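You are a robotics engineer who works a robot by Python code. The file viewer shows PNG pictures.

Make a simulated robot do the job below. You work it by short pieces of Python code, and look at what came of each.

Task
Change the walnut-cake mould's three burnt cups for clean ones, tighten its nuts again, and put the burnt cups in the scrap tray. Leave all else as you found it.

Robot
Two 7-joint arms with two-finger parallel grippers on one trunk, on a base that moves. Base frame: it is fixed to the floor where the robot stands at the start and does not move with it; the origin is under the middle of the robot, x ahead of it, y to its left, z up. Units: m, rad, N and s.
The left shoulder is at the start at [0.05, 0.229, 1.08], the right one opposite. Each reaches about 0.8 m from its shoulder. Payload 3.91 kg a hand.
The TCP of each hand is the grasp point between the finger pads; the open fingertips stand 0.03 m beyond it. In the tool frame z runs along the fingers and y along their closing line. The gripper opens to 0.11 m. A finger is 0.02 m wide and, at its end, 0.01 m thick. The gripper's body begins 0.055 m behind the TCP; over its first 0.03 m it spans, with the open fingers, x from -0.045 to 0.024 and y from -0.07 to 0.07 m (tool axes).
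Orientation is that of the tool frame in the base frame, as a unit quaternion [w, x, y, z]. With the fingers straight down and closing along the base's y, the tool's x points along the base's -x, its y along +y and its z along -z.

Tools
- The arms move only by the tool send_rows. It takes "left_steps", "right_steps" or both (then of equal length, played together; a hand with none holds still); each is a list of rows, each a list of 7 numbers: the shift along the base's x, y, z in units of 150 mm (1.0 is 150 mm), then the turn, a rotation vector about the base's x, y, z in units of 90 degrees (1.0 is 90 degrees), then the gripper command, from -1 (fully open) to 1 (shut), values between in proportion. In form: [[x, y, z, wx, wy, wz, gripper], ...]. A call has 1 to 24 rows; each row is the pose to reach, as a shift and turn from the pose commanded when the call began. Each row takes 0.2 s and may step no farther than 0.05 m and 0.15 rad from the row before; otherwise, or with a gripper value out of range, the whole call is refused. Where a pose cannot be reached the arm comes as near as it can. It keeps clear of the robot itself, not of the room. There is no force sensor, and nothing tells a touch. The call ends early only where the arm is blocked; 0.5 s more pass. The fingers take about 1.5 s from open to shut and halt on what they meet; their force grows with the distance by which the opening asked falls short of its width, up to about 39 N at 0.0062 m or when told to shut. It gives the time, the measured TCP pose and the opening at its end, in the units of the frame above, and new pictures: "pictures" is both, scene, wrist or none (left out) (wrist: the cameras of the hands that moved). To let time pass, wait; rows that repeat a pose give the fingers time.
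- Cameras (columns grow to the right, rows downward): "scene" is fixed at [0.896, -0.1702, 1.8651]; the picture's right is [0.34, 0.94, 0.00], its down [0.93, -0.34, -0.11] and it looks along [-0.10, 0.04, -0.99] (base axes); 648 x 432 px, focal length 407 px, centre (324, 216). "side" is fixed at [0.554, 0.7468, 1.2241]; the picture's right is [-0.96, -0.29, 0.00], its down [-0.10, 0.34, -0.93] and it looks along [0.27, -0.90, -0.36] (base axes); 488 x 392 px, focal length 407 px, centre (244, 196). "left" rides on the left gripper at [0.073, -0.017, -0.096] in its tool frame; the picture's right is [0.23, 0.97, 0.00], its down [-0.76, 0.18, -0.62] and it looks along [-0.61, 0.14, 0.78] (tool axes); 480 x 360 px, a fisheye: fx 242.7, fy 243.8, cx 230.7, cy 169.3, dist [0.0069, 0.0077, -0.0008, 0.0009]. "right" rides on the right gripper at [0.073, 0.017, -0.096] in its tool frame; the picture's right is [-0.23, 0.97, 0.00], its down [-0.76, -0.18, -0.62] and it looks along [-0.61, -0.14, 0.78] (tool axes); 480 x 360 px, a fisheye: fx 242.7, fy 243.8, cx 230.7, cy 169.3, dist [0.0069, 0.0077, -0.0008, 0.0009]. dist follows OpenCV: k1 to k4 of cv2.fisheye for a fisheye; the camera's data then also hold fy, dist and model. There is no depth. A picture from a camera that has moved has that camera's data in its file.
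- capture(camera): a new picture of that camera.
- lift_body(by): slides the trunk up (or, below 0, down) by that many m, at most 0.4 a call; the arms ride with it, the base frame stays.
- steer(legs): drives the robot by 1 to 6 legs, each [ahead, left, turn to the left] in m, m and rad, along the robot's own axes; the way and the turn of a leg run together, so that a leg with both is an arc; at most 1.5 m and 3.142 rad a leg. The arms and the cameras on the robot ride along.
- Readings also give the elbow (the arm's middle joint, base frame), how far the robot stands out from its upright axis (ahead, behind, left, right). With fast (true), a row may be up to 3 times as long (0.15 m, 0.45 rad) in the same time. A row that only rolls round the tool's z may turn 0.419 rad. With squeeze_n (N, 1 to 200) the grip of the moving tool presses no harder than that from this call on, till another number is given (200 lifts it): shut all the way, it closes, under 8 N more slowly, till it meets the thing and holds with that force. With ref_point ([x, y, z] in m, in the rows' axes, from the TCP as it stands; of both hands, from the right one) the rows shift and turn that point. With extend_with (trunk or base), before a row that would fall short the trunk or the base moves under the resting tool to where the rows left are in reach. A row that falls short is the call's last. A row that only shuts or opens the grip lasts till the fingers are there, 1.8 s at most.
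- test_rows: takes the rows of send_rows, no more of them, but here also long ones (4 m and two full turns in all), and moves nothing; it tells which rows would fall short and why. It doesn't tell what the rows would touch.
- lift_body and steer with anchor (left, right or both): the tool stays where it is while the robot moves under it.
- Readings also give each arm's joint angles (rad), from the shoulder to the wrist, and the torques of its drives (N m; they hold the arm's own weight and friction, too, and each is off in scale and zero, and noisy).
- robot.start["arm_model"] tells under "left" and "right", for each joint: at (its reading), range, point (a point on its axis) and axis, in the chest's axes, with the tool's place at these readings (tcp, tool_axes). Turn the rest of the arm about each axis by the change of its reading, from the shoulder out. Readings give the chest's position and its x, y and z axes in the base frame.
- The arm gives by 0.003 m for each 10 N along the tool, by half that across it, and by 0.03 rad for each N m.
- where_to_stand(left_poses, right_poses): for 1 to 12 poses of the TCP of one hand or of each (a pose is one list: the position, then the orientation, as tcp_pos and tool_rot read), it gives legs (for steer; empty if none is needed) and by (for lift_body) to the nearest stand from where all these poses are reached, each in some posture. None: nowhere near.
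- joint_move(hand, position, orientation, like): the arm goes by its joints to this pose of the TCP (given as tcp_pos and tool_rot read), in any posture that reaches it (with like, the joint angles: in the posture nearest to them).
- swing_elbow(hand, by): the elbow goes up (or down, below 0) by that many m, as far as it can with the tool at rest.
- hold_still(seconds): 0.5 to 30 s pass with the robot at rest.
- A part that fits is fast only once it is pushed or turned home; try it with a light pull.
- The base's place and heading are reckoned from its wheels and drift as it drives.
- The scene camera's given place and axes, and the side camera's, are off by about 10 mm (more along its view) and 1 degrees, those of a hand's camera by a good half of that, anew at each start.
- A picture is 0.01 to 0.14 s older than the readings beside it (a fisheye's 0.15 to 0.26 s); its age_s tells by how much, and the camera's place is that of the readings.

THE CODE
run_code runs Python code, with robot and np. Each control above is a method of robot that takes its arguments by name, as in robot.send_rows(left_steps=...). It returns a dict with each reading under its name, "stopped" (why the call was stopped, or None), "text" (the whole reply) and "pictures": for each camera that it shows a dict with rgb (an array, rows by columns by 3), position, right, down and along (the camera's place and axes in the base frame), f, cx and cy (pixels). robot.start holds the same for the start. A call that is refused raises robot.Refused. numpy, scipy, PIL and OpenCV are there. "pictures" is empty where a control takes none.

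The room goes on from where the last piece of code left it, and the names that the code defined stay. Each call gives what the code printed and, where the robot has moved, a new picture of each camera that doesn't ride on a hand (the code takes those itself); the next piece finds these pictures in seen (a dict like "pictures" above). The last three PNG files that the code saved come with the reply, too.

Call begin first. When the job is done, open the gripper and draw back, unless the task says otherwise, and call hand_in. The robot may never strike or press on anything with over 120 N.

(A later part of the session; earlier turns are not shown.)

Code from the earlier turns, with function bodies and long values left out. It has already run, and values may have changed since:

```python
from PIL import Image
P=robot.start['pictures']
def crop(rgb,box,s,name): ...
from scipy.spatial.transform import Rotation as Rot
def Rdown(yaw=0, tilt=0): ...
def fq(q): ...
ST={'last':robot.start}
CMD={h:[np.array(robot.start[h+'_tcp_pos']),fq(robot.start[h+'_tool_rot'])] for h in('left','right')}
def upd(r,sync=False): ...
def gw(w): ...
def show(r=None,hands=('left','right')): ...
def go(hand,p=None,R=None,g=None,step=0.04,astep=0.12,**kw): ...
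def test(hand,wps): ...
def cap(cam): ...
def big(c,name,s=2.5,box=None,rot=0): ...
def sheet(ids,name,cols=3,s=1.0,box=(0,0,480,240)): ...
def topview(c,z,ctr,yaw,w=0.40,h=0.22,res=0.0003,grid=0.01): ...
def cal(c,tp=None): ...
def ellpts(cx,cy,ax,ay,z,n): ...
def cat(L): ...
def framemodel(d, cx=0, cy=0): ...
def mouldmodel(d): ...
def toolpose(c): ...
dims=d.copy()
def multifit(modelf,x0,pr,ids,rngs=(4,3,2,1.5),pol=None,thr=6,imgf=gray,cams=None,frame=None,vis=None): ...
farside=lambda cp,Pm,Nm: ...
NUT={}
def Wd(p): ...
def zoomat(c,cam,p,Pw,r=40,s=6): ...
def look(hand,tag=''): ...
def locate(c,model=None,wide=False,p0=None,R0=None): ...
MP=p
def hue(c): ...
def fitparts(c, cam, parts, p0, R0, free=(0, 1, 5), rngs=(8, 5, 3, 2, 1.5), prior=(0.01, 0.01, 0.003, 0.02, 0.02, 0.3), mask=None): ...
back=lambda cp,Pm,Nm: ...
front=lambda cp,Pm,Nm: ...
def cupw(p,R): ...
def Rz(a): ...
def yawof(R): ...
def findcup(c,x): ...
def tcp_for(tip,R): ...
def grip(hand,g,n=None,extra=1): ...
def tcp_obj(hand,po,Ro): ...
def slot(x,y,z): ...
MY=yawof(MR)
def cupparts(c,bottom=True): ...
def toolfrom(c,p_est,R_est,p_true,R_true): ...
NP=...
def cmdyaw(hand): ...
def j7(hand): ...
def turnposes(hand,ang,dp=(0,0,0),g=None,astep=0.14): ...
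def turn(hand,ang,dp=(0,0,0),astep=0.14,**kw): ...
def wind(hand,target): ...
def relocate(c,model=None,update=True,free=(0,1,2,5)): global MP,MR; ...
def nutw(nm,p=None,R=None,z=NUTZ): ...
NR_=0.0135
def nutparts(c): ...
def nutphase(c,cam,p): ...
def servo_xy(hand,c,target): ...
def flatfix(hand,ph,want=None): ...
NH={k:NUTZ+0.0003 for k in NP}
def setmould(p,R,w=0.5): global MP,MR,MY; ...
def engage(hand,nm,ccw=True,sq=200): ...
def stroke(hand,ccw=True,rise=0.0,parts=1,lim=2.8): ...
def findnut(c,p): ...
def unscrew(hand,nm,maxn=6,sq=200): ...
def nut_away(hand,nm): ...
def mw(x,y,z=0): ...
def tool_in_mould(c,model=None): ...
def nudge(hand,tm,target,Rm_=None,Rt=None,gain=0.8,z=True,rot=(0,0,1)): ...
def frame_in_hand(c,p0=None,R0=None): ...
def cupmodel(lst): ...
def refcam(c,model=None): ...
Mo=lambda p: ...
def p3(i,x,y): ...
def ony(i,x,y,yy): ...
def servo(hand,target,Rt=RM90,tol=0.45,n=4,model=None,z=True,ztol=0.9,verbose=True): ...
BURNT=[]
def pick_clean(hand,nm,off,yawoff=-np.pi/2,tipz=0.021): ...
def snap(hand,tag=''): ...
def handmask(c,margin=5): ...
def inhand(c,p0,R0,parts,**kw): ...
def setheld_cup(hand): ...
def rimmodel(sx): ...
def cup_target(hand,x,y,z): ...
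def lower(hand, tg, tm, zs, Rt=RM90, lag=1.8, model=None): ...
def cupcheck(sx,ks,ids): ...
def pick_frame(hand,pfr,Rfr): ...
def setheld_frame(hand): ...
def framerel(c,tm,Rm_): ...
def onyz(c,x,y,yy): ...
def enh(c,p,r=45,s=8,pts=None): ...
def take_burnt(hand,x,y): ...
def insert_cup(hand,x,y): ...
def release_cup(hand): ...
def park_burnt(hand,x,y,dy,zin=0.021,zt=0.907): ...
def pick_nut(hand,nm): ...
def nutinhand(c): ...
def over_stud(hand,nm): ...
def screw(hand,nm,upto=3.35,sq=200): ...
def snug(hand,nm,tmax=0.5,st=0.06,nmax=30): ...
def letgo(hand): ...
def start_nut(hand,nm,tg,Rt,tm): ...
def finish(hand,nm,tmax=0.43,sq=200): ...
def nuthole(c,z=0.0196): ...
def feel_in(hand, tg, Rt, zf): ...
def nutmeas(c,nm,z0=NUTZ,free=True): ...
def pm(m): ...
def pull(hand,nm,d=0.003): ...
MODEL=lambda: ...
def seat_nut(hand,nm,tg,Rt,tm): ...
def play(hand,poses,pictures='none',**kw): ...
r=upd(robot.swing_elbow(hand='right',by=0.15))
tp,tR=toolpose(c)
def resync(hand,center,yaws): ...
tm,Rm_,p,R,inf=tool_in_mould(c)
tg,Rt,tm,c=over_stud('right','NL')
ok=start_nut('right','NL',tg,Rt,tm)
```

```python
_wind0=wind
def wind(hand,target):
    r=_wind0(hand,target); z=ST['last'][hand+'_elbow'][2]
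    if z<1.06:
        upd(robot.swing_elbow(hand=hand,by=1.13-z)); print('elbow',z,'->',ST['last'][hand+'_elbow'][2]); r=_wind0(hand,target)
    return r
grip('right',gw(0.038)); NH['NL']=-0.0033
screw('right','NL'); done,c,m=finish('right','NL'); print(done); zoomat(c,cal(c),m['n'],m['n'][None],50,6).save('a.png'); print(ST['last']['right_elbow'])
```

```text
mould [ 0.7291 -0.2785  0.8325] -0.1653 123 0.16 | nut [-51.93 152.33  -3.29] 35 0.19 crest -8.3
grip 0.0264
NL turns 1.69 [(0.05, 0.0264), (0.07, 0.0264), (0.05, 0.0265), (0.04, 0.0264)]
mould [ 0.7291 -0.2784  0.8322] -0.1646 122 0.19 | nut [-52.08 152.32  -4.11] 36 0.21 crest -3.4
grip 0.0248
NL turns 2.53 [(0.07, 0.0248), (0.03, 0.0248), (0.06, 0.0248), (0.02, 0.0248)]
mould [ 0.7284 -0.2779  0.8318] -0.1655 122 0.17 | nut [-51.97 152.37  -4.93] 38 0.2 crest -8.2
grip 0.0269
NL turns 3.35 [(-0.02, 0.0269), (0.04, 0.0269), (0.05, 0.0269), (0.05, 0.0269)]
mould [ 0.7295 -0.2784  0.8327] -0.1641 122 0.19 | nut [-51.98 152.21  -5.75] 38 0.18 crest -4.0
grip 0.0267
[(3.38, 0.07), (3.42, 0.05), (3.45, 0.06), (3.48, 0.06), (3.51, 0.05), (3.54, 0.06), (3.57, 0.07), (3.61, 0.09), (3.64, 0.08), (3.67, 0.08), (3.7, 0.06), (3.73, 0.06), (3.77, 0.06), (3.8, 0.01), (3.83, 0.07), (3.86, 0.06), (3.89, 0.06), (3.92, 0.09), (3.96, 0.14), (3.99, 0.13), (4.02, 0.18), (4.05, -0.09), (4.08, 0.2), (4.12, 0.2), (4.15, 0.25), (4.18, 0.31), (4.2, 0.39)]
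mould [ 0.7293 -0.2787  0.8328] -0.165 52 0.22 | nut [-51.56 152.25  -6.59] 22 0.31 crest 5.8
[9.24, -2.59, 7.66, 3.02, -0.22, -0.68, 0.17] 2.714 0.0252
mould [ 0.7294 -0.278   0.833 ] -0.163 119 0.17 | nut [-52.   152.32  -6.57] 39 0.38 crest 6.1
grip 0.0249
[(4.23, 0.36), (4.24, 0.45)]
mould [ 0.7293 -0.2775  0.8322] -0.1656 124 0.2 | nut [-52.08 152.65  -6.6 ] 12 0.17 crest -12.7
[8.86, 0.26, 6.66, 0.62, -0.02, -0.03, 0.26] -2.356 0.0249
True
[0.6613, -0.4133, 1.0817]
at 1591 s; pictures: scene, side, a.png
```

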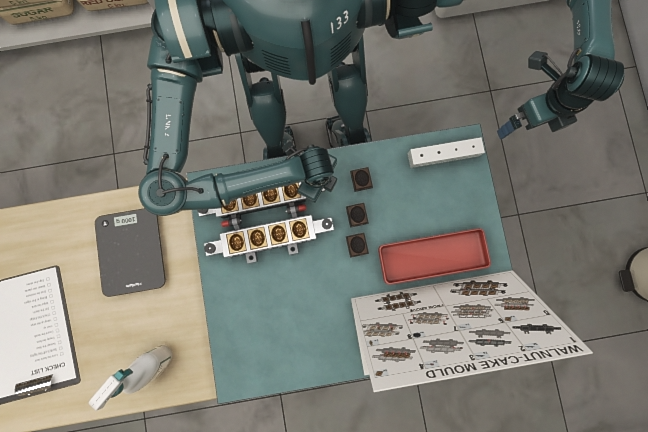

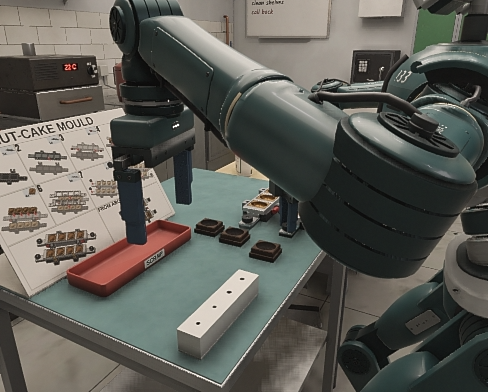

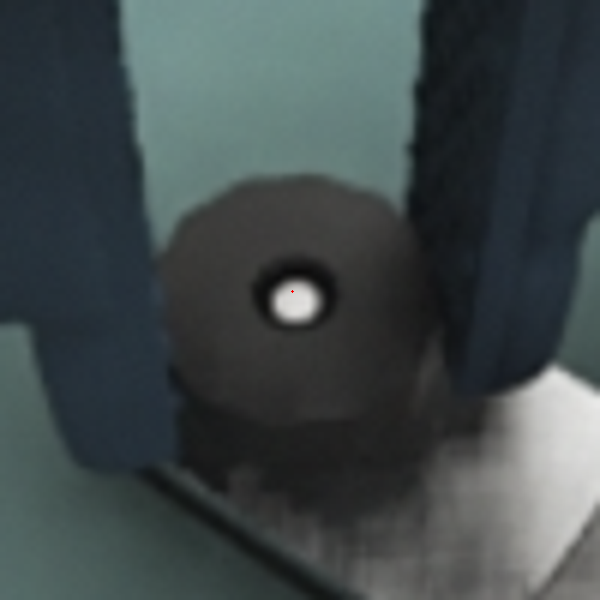

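```python
log=[]
for k in range(3):
    r=turn('right',0.1,astep=0.04); log.append(r['right_joint torques'][6])
print('loosening',log); log=[]
for k in range(7):
    r=turn('right',-0.1,astep=0.04); log.append(r['right_joint torques'][6])
    if log[-1]>0.5: break
print('tightening',log,ST['last']['right_width'])
letgo('right')
n=nutw('NR'); go('right',[n[0],n[1],0.90],Rdown(MY-0.3)); NH['NR']=-0.0058
done,c,m=finish('right','NR',0.46); print(done); zoomat(c,cal(c),m['n'],m['n'][None],50,6).save('a.png'); print(ST['last']['right_elbow'])
```

```text
loosening [-0.38, -0.38, -0.34]
tightening [0.39, 0.39, 0.37, 0.49, 0.45, 0.42, 0.49] 0.0249
mould [ 0.729  -0.2793  0.8333] -0.164 248 0.24 | nut [ -52.13 -151.26   -5.8 ] 40 0.22 crest 7.4
grip 0.025
[(3.41, 0.02), (3.44, 0.06), (3.48, 0.04), (3.51, 0.02), (3.54, 0.04), (3.57, 0.05), (3.6, 0.02), (3.64, 0.07), (3.67, -0.03), (3.7, 0.04), (3.73, 0.07), (3.76, 0.04), (3.79, 0.06), (3.83, 0.07), (3.86, 0.05), (3.89, 0.05), (3.92, 0.1), (3.95, 0.11), (3.99, 0.09), (4.02, 0.14), (4.05, 0.16), (4.08, 0.22), (4.11, 0.23), (4.15, 0.26), (4.16, 0.28), (4.18, 0.31), (4.19, 0.35), (4.21, 0.38)]
mould [ 0.7294 -0.279   0.8329] -0.1638 7 0.19 | nut [ -51.91 -151.1    -6.6 ] 24 0.13 crest 7.7
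[7.71, 6.73, 8.92, 0.97, -0.3, -0.02, 0.17] 2.719 0.025
mould [ 0.7297 -0.2789  0.8332] -0.1632 249 0.24 | nut [ -52.09 -151.19   -6.6 ] 41 0.2 crest 8.4
grip 0.0268
[(4.24, 0.41), (4.26, 0.48)]
mould [ 0.7301 -0.2786  0.8341] -0.1644 157 0.31 | nut [ -52.23 -151.17   -6.59] 22 0.17 crest -9.5
[5.41, 6.71, 6.24, 0.7, -0.09, -0.03, 0.24] -2.203 0.0268
True
[0.4017, -0.5786, 1.0815]
at 1651 s; pictures: scene, side, a.png
```

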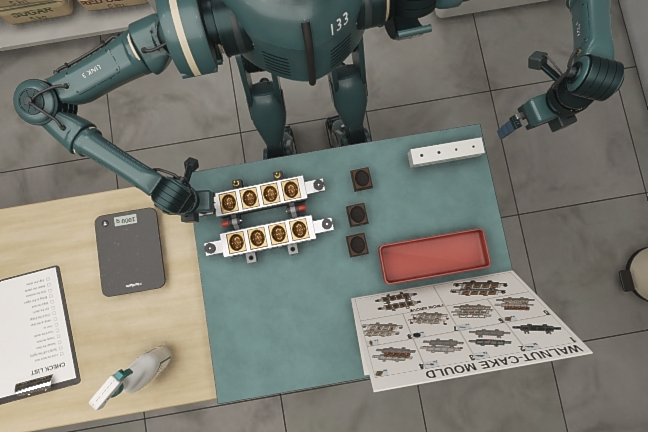

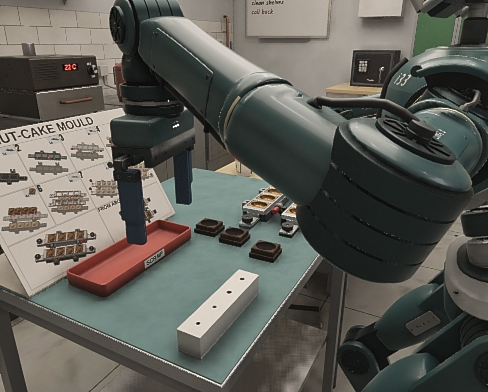

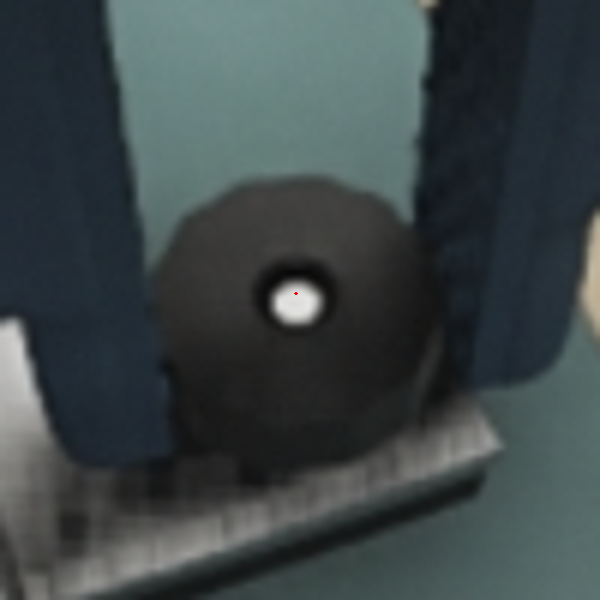

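```python
letgo('right'); MODEL=lambda: mouldmodel(dims)
for nm in('FR','FL','NL'):
    n=nutw(nm); go('right',[n[0],n[1],0.90]); NH[nm]=-0.0066
    c,m=engage('right',nm,False,200); log=[]
    for k in range(6):
        r=turn('right',-0.06,astep=0.03); log.append((r['right_joint torques'][6],r['right_width']))
        if log[-1][0]>0.42: break
    print(nm,log); letgo('right'); wind('right',-1.2)
go('right',mw(10,-10,125),Rdown(MY),-1); c=look('right'); big(c,'a.png',3,(0,0,480,240),180)
```

```text
elbow 1.0575 -> 1.0877
mould [ 0.7301 -0.2787  0.8329] -0.1662 126 0.12 | nut [  51.86 -151.42   -6.6 ] 41 0.19 crest -13.0
grip 0.0268
FR [(0.15, 0.0264), (0.05, 0.0263), (-0.09, 0.0255), (0.24, 0.0253), (0.53, 0.0253)]
mould [ 0.7299 -0.2781  0.8333] -0.1681 111 0.08 | nut [ 50.7  152.29  -6.59] 40 0.28 crest 10.0
grip 0.0251
FL [(0.46, 0.0251)]
mould [ 0.7297 -0.2785  0.8339] -0.1584 167 0.41 | nut [-51.54 152.04  -6.6 ] 41 0.24 crest -3.7
grip 0.0268
NL [(0.51, 0.0268)]
at 1693 s; pictures: scene, side, a.png
```

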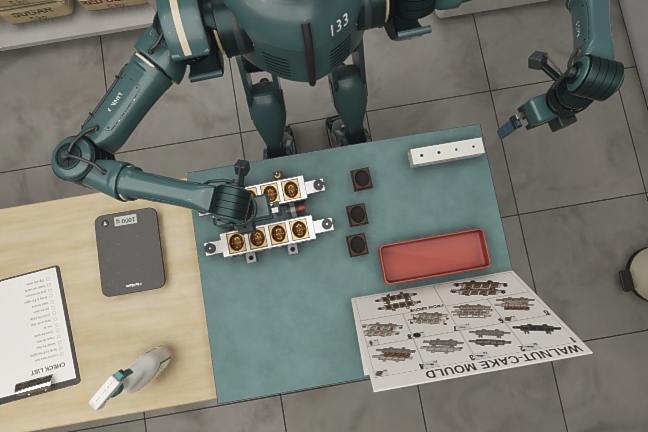

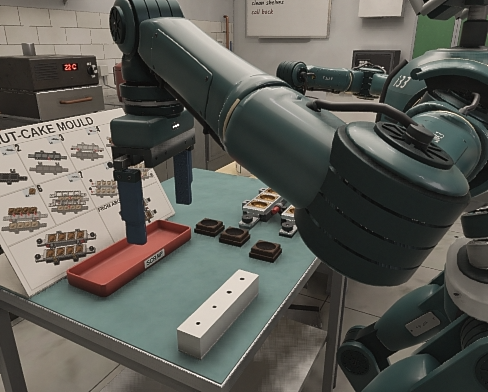

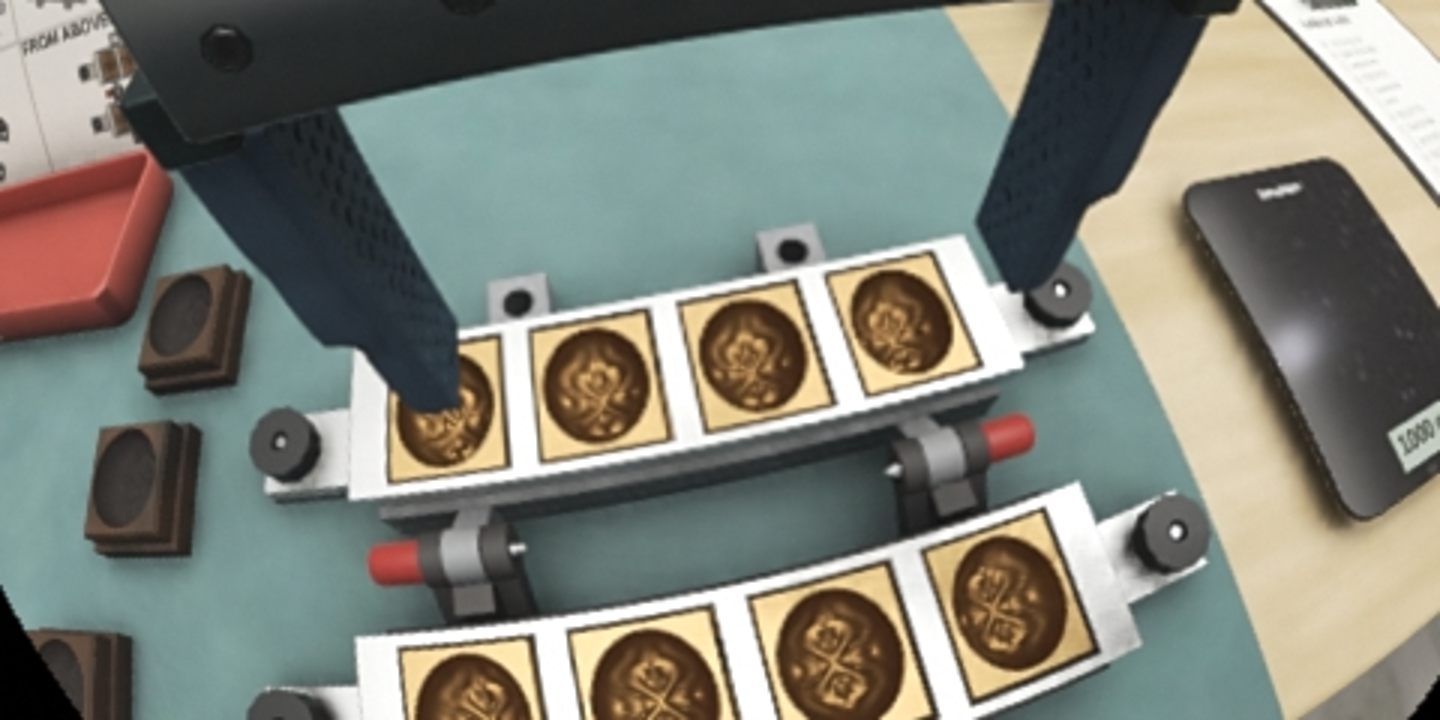

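```python
go('right',[0.66,-0.50,1.0],Rdown(MY-0.2))
r=ST['last']; CMD['left'][0]=np.array(r['left_tcp_pos'])
go('left',[0.82,0.15,1.0],Rdown(MY))
c=resync('left',[0.86,0.06,0.97],[MY,MY+0.4,MY-0.3,MY])
c1=c; go('left',[0.91,0.12,0.95],Rdown(MY)); c2=look('left'); show(hands=['left'])
Image.fromarray(topview(cal(c2),0.825,[0.98,0.10],MY,0.40,0.2,0.0003)).save('a.png')
go('left',[0.83,-0.02,0.96],Rdown(MY)); c3=look('left')
Image.fromarray(topview(cal(c3),0.823,mw(40,240)[:2],MY,0.24,0.28,0.0003)).save('b.png'); print(BURNT)
big(c2,'c.png',2.5,(0,0,480,240),180)
```

```text
[[-0.4309 -4.2091 -0.6149]
 [ 5.5968 -3.5789  4.0225]
 [ 7.2456  0.0173  2.1216]
 [ 6.8909 -1.5882 -2.2306]] [[-0.2493  0.898   2.0439]
 [-0.184   1.8697  1.5123]
 [ 0.9426  2.3011 -0.4215]
 [ 0.1335  2.3872  0.4496]]
left [0.911  0.1194 0.9495] [0.001 0.08  0.997 0.   ] w 0.1101 q [1.731, 0.803, -1.731, 1.595, -1.463, 1.525, -2.361] tq [14.42, -0.24, 7.3, -1.17, -0.06, 0.06, -0.1]
stopped None clock 1705.1
[array([ 0.884 , -0.085 ,  0.823 , -0.1595]), array([ 0.8111, -0.056 ,  0.823 , -0.1611]), array([ 0.7275, -0.009 ,  0.823 , -0.1611])]
at 1707 s; pictures: scene, side, a.png, b.png, c.png
```

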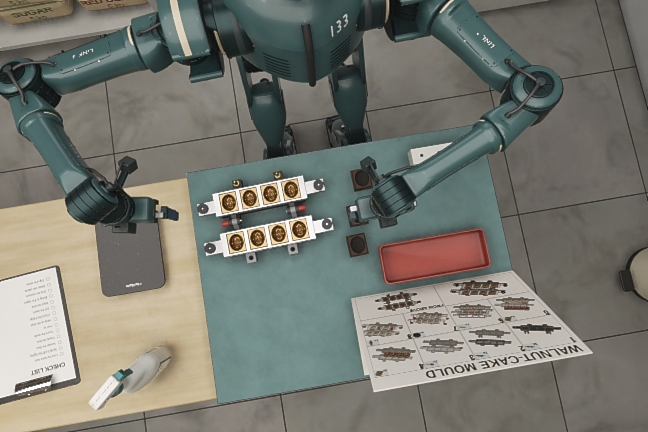

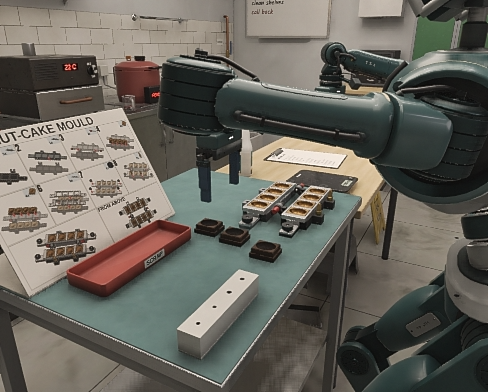

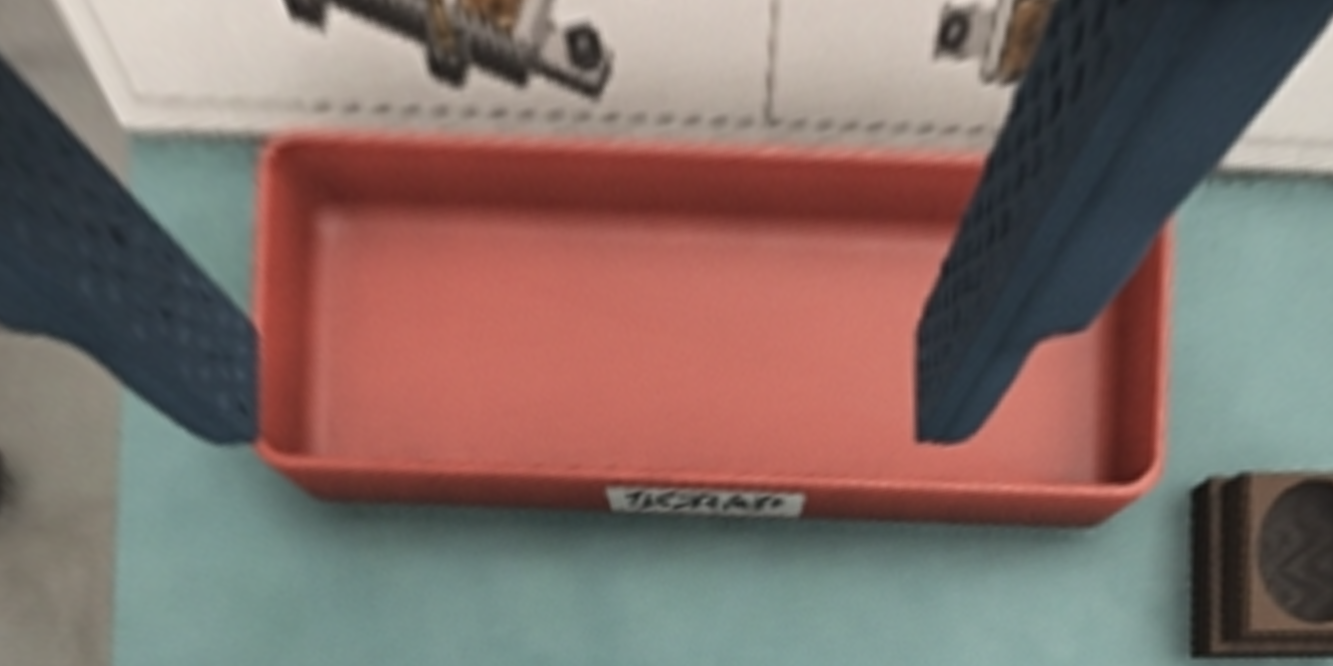

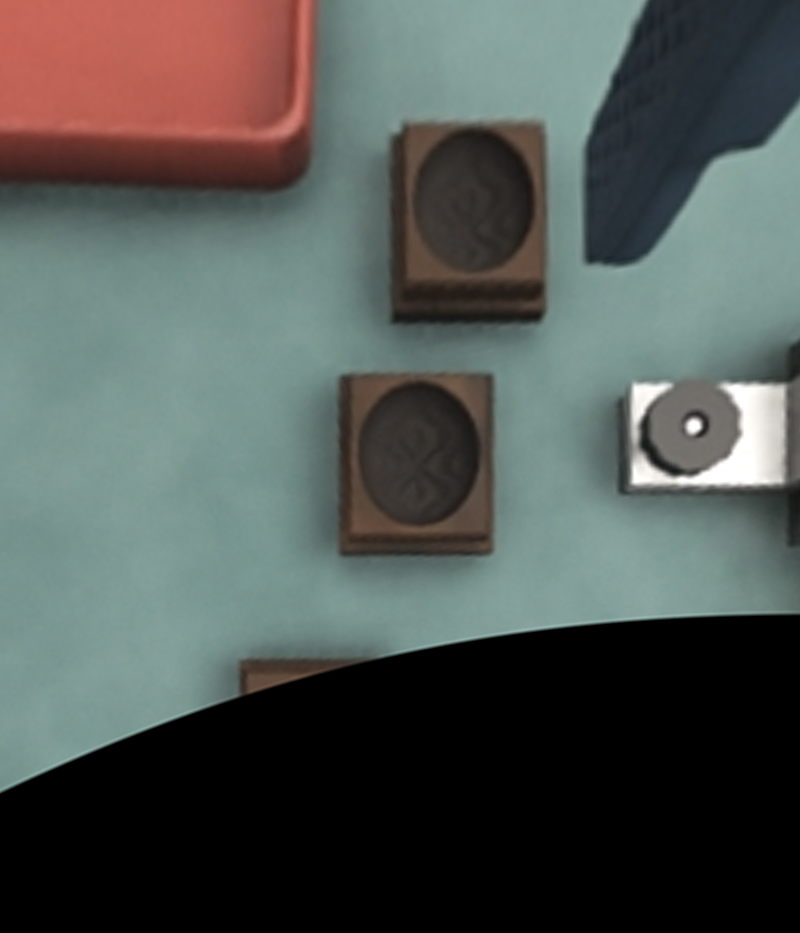

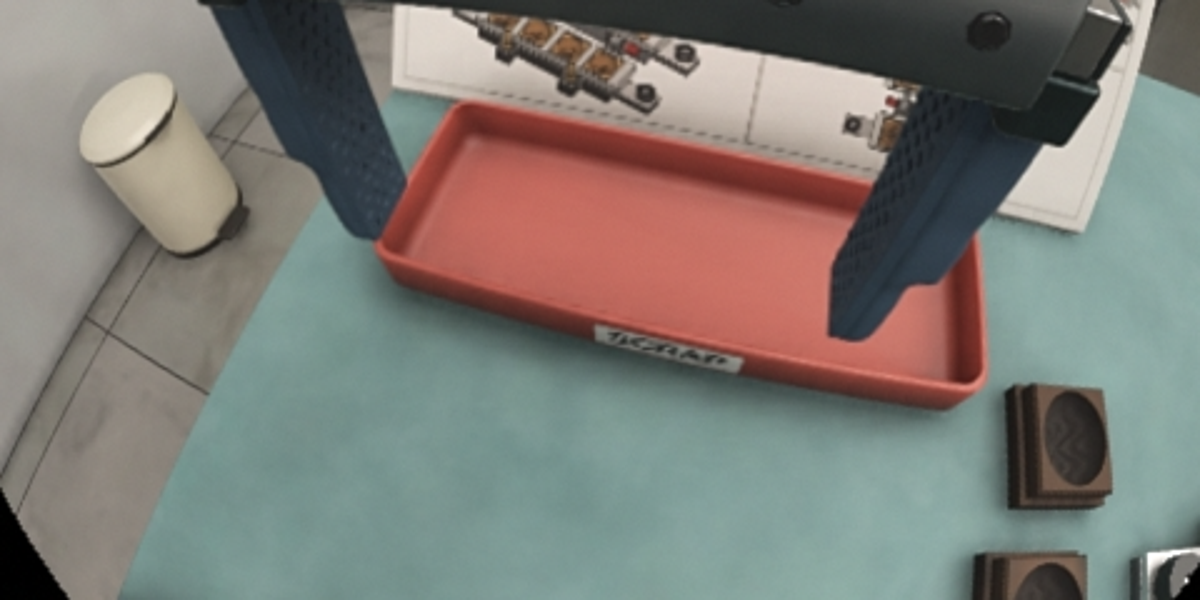

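```python
TC=np.array([0.979,0.0855]); TY=-0.197
def to_tray(x,k):
    hand='left'; Rg_=Rdown(x[3])
    go(hand,[x[0],x[1],0.91],Rg_,gw(0.062)); go(hand,[x[0],x[1],0.866],step=0.012); c=look(hand)
    x,inf=findcup(c,x); tp,tR=toolpose(c); d=x[:3]-tp; print('cup',x,inf['N'],inf['med'],d*1000); assert np.abs(d[:2]).max()<0.006 and inf['N']>35
    go(hand,CMD[hand][0]+[d[0],d[1],0],Rdown(x[3])); p_=CMD[hand][0].copy(); p_[2]=0.8445; go(hand,p_,step=0.006); c=look(hand); zin=toolpose(c)[0][2]-0.823; print('zin',zin)
    w=grip(hand,1,30); print('w',w); assert 0.040<w<0.046
    go(hand,p_+[0,0,0.008],step=0.004); go(hand,[p_[0],p_[1],0.905],step=0.015)
    t=TC+Rz(TY).apply([0,k*0.075,0])[:2]
    go(hand,[t[0],t[1],0.905],Rdown(TY),step=0.025); c=look(hand); im=Image.fromarray(c['rgb']).crop((0,0,480,240)).resize((960,480),Image.BICUBIC).rotate(180)
    assert 0.040<ST['last'][hand+'_width']<0.046
    z0=0.823+zin
    go(hand,[t[0],t[1],z0+0.012],step=0.008)
    for dz in(0.008,0.005,0.003,0.001,-0.001):
        r=go(hand,[t[0],t[1],z0+dz],step=0.002); c=look(hand); lag=toolpose(c)[0][2]-(z0+dz); print('  ',dz,round(lag*1000,1),ST['last'][hand+'_joint torques'])
        if lag>0.0022: break
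    go(hand,CMD[hand][0]+[0,0,0.001]); grip(hand,gw(0.056)); go(hand,CMD[hand][0]+[0,0,0.015],step=0.005); go(hand,[t[0],t[1],0.91],step=0.015); c=look(hand)
    im2=Image.fromarray(c['rgb']).crop((0,0,480,240)).resize((960,480),Image.BICUBIC).rotate(180)
    Image.fromarray(np.vstack([np.array(im),np.array(im2)])).save('a.png')
t=TC+Rz(TY).apply([0,0.075,0])[:2]; test('left',[([t[0],t[1],0.905],Rdown(TY)),([t[0],t[1],0.845],Rdown(TY))])
to_tray(BURNT[0],1)
```

```text
every row is in reach
cup [ 0.884  -0.0828  0.823  -0.1593] 68 0.27 [  0.2247   3.281  -42.7904]
zin 0.021841102414126512
w 0.0426
   0.008 -0.6 [16.61, 1.2, 6.77, -0.99, -0.07, 0.07, -0.13]
   0.005 -0.3 [16.26, 0.75, 6.73, -1.15, -0.13, -0.01, -0.18]
   0.003 1.4 [14.37, 0.9, 5.74, -0.62, -0.05, -0.12, -0.13]
   0.001 3.4 [12.67, 0.58, 5.03, -0.51, -0.01, -0.31, -0.12]
at 1728 s; pictures: scene, side, a.png
```

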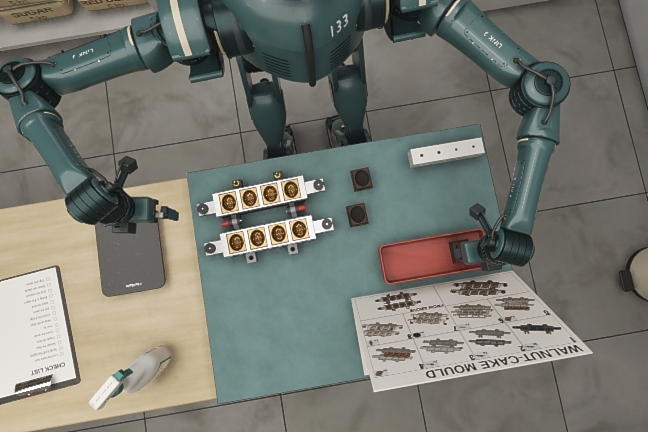

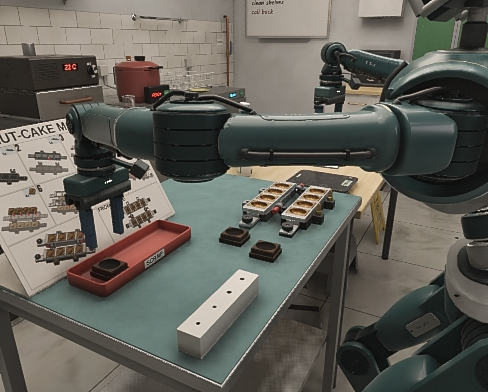

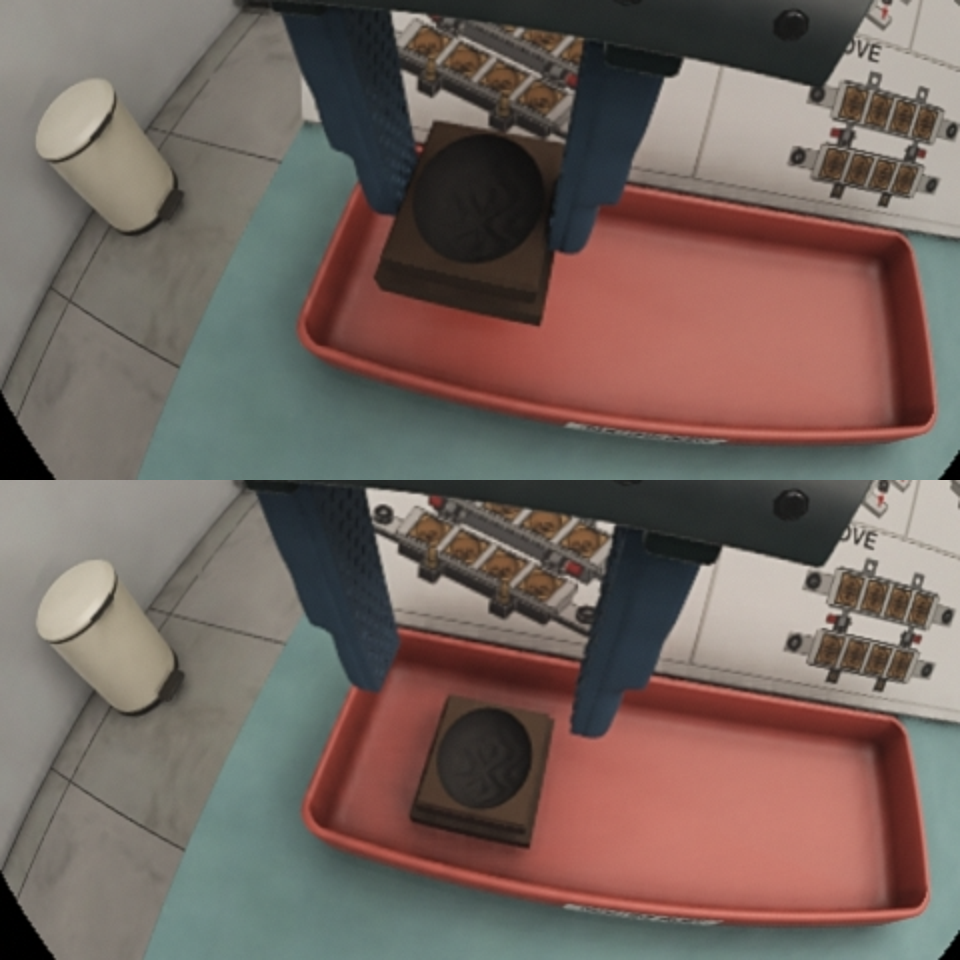

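```python
to_tray(BURNT[1],0)
to_tray(BURNT[2],-1)
```

```text
cup [ 0.8111 -0.054   0.823  -0.1647] 68 0.28 [  0.9103   2.064  -42.4554]
zin 0.021949907122038592
w 0.0428
   0.008 -0.9 [17.09, 0.92, 7.0, -0.52, -0.09, 0.08, -0.13]
   0.005 -1.1 [17.19, 1.06, 6.99, -0.46, -0.06, 0.08, -0.12]
   0.003 0.5 [15.16, 0.75, 5.92, -0.32, -0.02, 0.06, -0.11]
   0.001 2.7 [13.27, 0.94, 5.07, -0.33, -0.03, -0.09, -0.1]
cup [ 0.728  -0.0093  0.823  -0.1703] 66 0.18 [  1.2169   1.7373 -41.908 ]
zin 0.021102864034664215
w 0.0425
   0.008 -0.8 [17.64, 1.44, 6.97, -0.38, -0.06, 0.05, -0.13]
   0.005 -0.9 [17.81, 0.66, 6.9, -0.41, -0.08, 0.08, -0.13]
   0.003 0.1 [16.93, 0.93, 6.54, -0.41, -0.07, 0.05, -0.14]
   0.001 2.2 [15.01, 0.81, 5.79, -0.39, -0.03, -0.13, -0.12]
   -0.001 4.6 [13.31, 0.7, 5.09, -0.43, -0.06, -0.26, -0.13]
at 1773 s; pictures: scene, side, a.png
```

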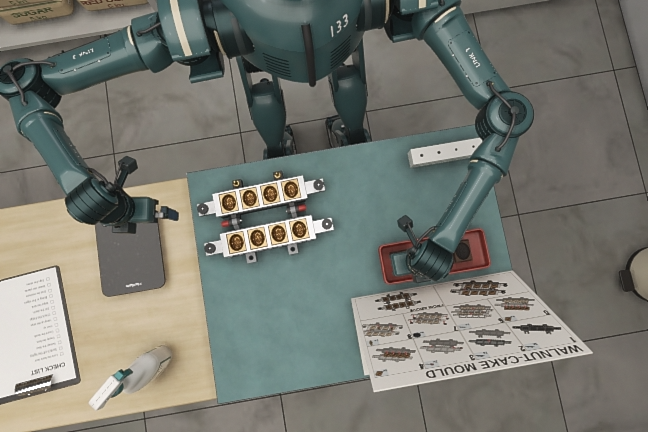

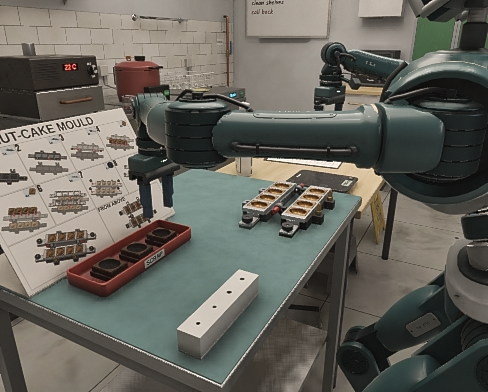

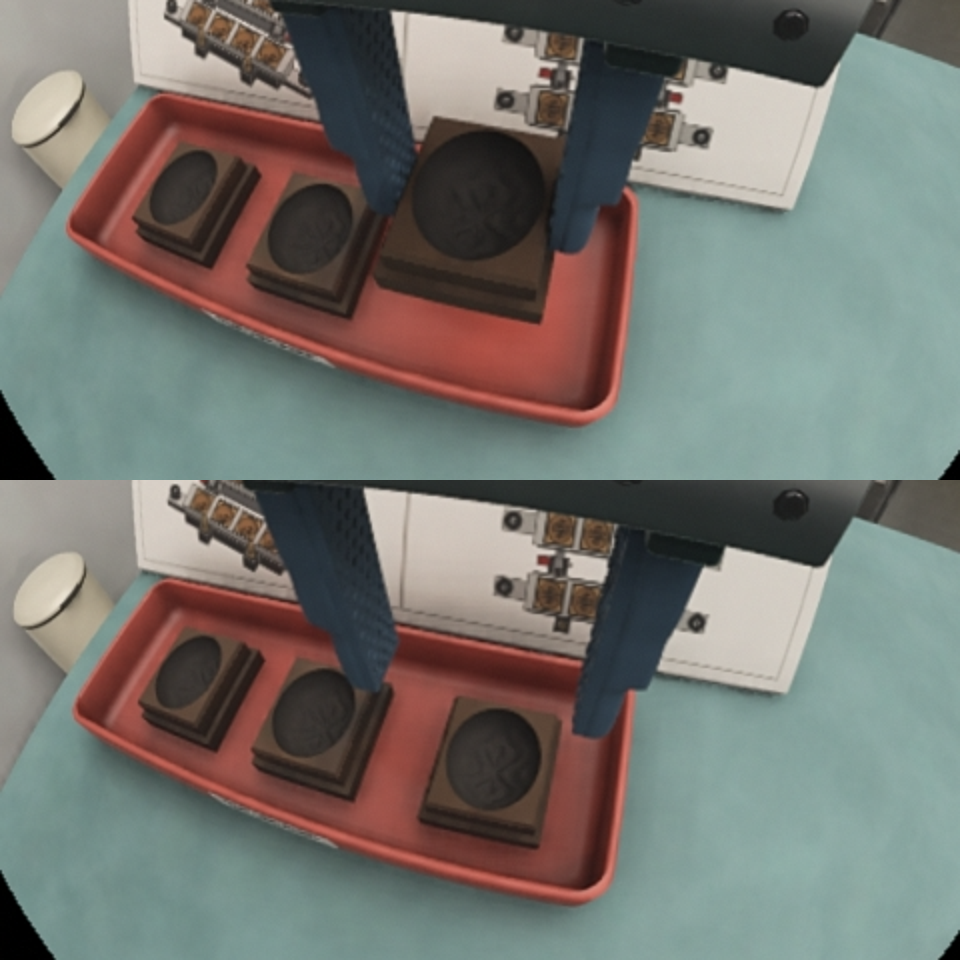

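```python
go('left',[0.88,0.08,0.97],g=-1); go('left',[0.74,0.22,1.03],Rdown(MY))
MODEL=lambda: cat([mouldmodel(dims),cupmodel([(s,k) for s in(-1,1) for k in range(4)])])
ids=[]
for xyz,yw in[((0,-90,100),0),((0,90,100),0),((0,110,95),-1.57),((0,90,95),-3.14),((0,-90,95),-3.14),((0,-110,95),-4.6)]:
    if yw==-3.14 and xyz[1]==90: go('right',mw(*xyz),Rdown(MY-2.4))
    go('right',mw(*xyz),Rdown(MY+yw)); c=look('right'); refcam(c); ids.append(c['id'])
    if len(ids)==2: print(tool_in_mould(c)[2],yawof(tool_in_mould(c)[3]))
wind('right',0.0); go('right',mw(0,-150,150),Rdown(MY-1.0)); go('right',[0.62,-0.50,1.03],Rdown(MY-0.3))
for nm,(x,y) in NP.items():
    xx,inf=multifit(lambda x:ellpts(x[0],x[1],NR_,NR_,x[2],24),[x,y,-0.007],[0.005]*3,ids,pol=1,vis=farside); print(nm,xx*1000,'found',NUT[nm][:3]*1000,inf['N'])
for sx in(-1,1):
    def fm(y):
        m=framemodel(dims); R=Rot.from_rotvec(y[3:6]); return R.apply(m[0])+y[:3],R.apply(m[1]),R.apply(m[2])
    xx,inf=multifit(fm,[sx*0.052,0,0,0,0,0],[0.002]*3+[0.01]*3,ids,pol=1,rngs=(3,2,1.5)); print('frame',sx,np.round(xx*1000,2),inf['N'])
    cupcheck(sx,range(4),ids)
sheet(ids,'a.png',3,1.0)
```

```text
[ 0.7292 -0.2779  0.8331] -0.16038573275636378
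NR [ -52.0504 -151.5448   -7.1563] found [ -51.9587 -151.7999   -6.814 ] 61
NL [-51.5042 151.7895  -6.8364] found [-52.0412 152.0054  -6.7216] 50
FR [  51.6678 -151.1739   -6.9643] found [  52.0097 -152.0562   -7.2   ] 51
FL [ 51.8246 152.3388  -7.0618] found [ 51.8633 151.9509  -6.9248] 56
frame -1 [-52.15  -0.34  -0.18  -0.07  -4.89  -0.15] 847
cup -1 0 [0.16 0.03 0.01] 146 0.11
cup -1 1 [-0.02  0.11 -0.04] 156 0.11
cup -1 2 [-0.01  0.05 -0.01] 137 0.15
cup -1 3 [ 0.15 -0.07  0.1 ] 123 0.17
frame 1 [52.22 -0.04 -0.17 -1.39  2.78 -3.9 ] 865
cup 1 0 [-0.33  0.51  0.1 ] 126 0.19
cup 1 1 [-0.39  0.33  0.07] 137 0.17
cup 1 2 [-0.19  0.33 -0.12] 157 0.13
cup 1 3 [ 0.12  0.07 -0.04] 149 0.15
at 1799 s; pictures: scene, side, a.png
```

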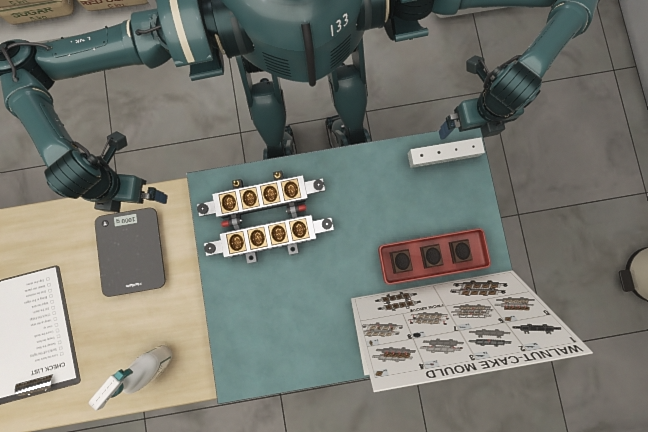

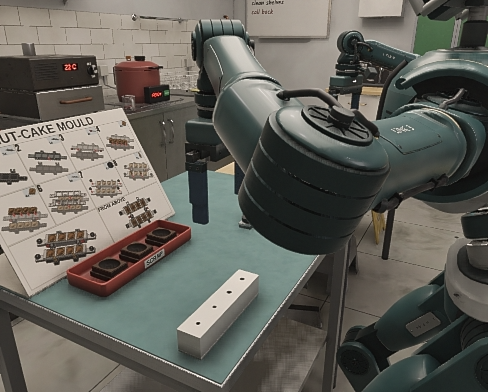

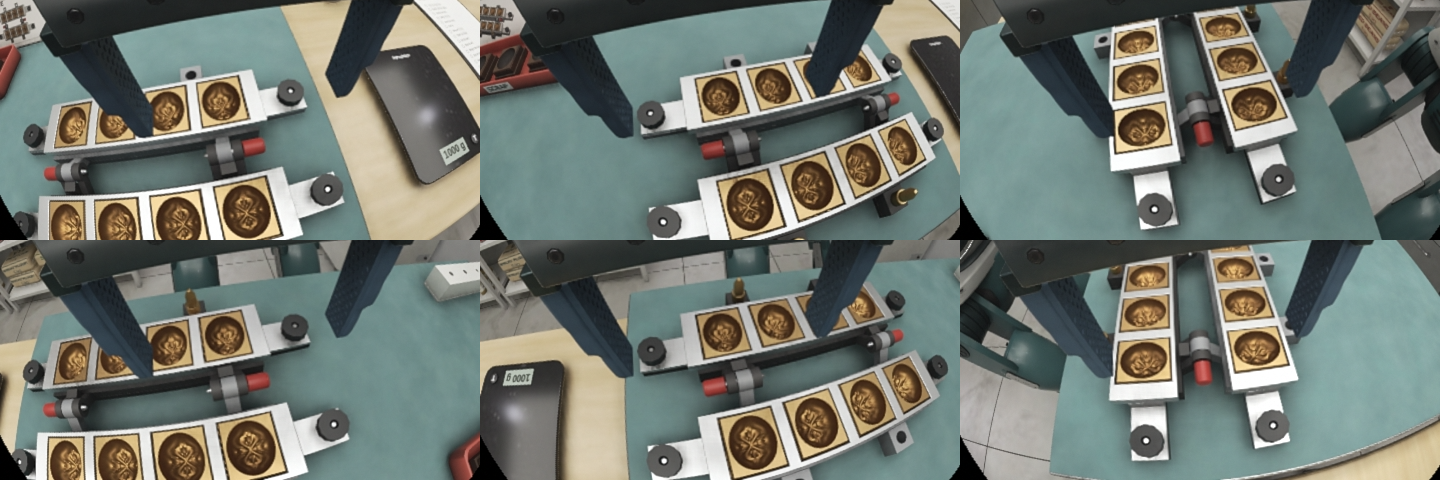

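```python
r=upd(robot.steer(legs=[[-0.3,0,0]]),True); show()
upd(robot.hold_still(seconds=2)); s=cap('scene'); 
a=P['scene']['rgb'].astype(float); b=s['rgb'].astype(float)
df=np.clip(np.abs(a-b).max(2)*3,0,255).astype(np.uint8)
Image.fromarray(np.hstack([b.astype(np.uint8),np.stack([df]*3,2)])).save('a.png')
crop(s['rgb'],(180,130,520,320),4,'b.png')
```

```text
left [0.444  0.2684 1.0298] [-0.001  0.082  0.997  0.001] w 0.1101 q [1.798, 1.37, -1.415, 2.243, -1.295, 1.836, -2.231] tq [6.79, -1.41, 6.04, -1.93, -0.07, 0.06, -0.11]
right [ 0.3233 -0.4514  1.032 ] [-0.001  0.23   0.973  0.   ] w 0.1099 q [1.388, 1.597, -1.018, 2.079, -1.381, 1.89, -2.325] tq [4.06, 2.24, 6.28, -1.82, -0.04, -0.04, -0.03]
stopped None clock 1801.3
at 1803 s; pictures: scene, side, a.png, b.png
```

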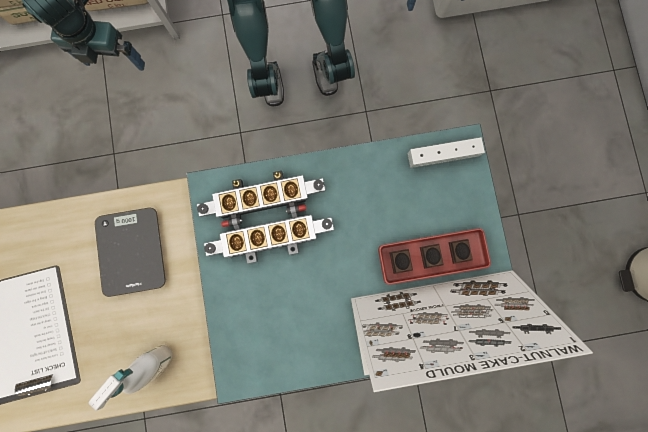

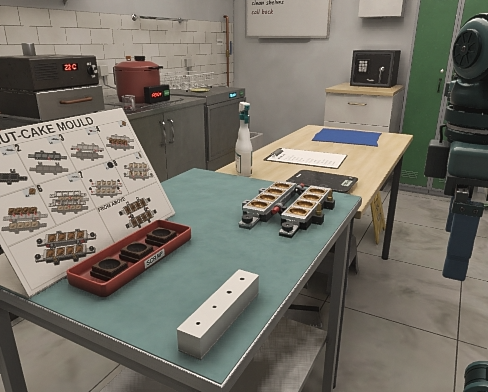

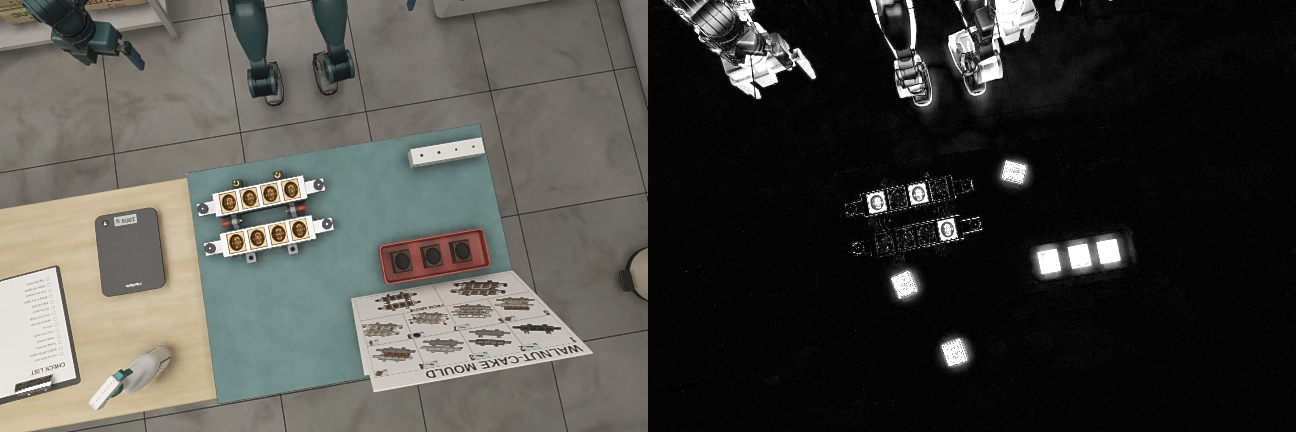

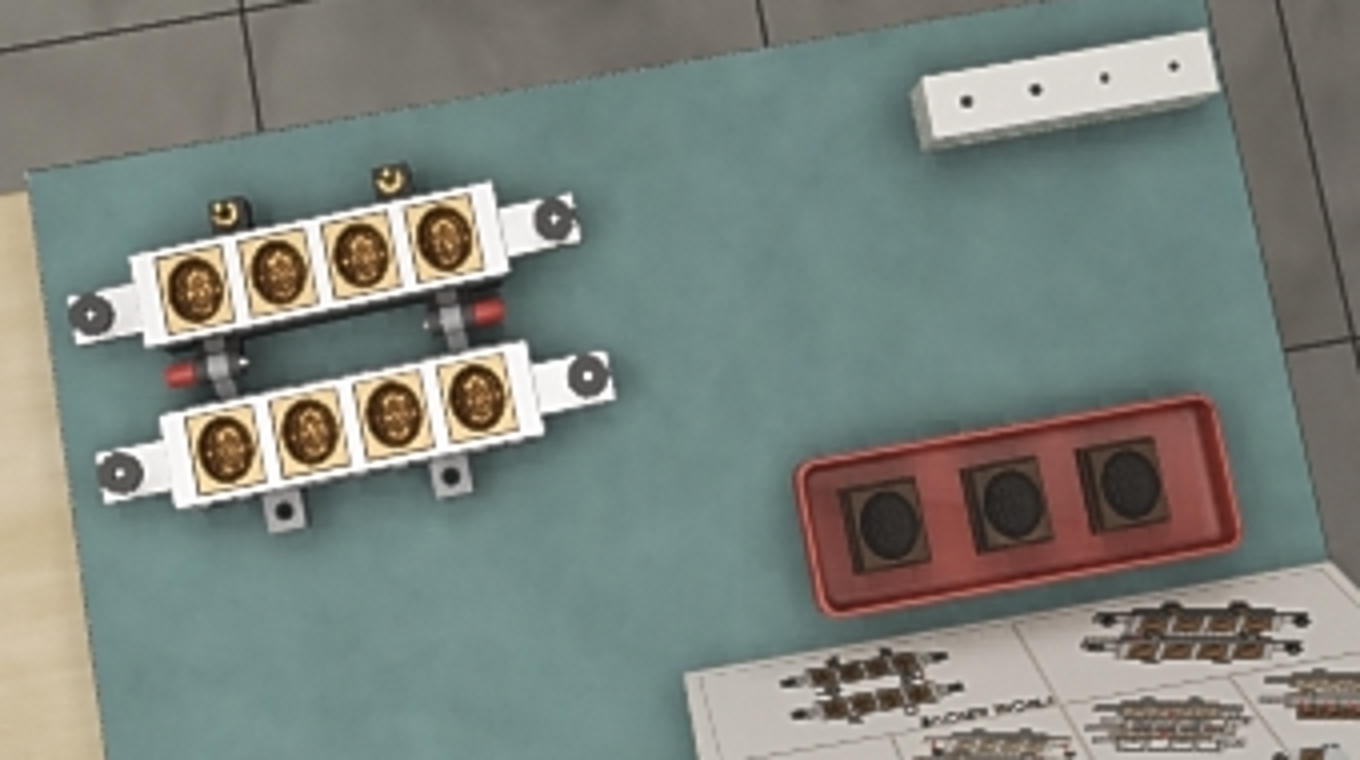

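Request:
hand_in()

```text
Handed in.
```

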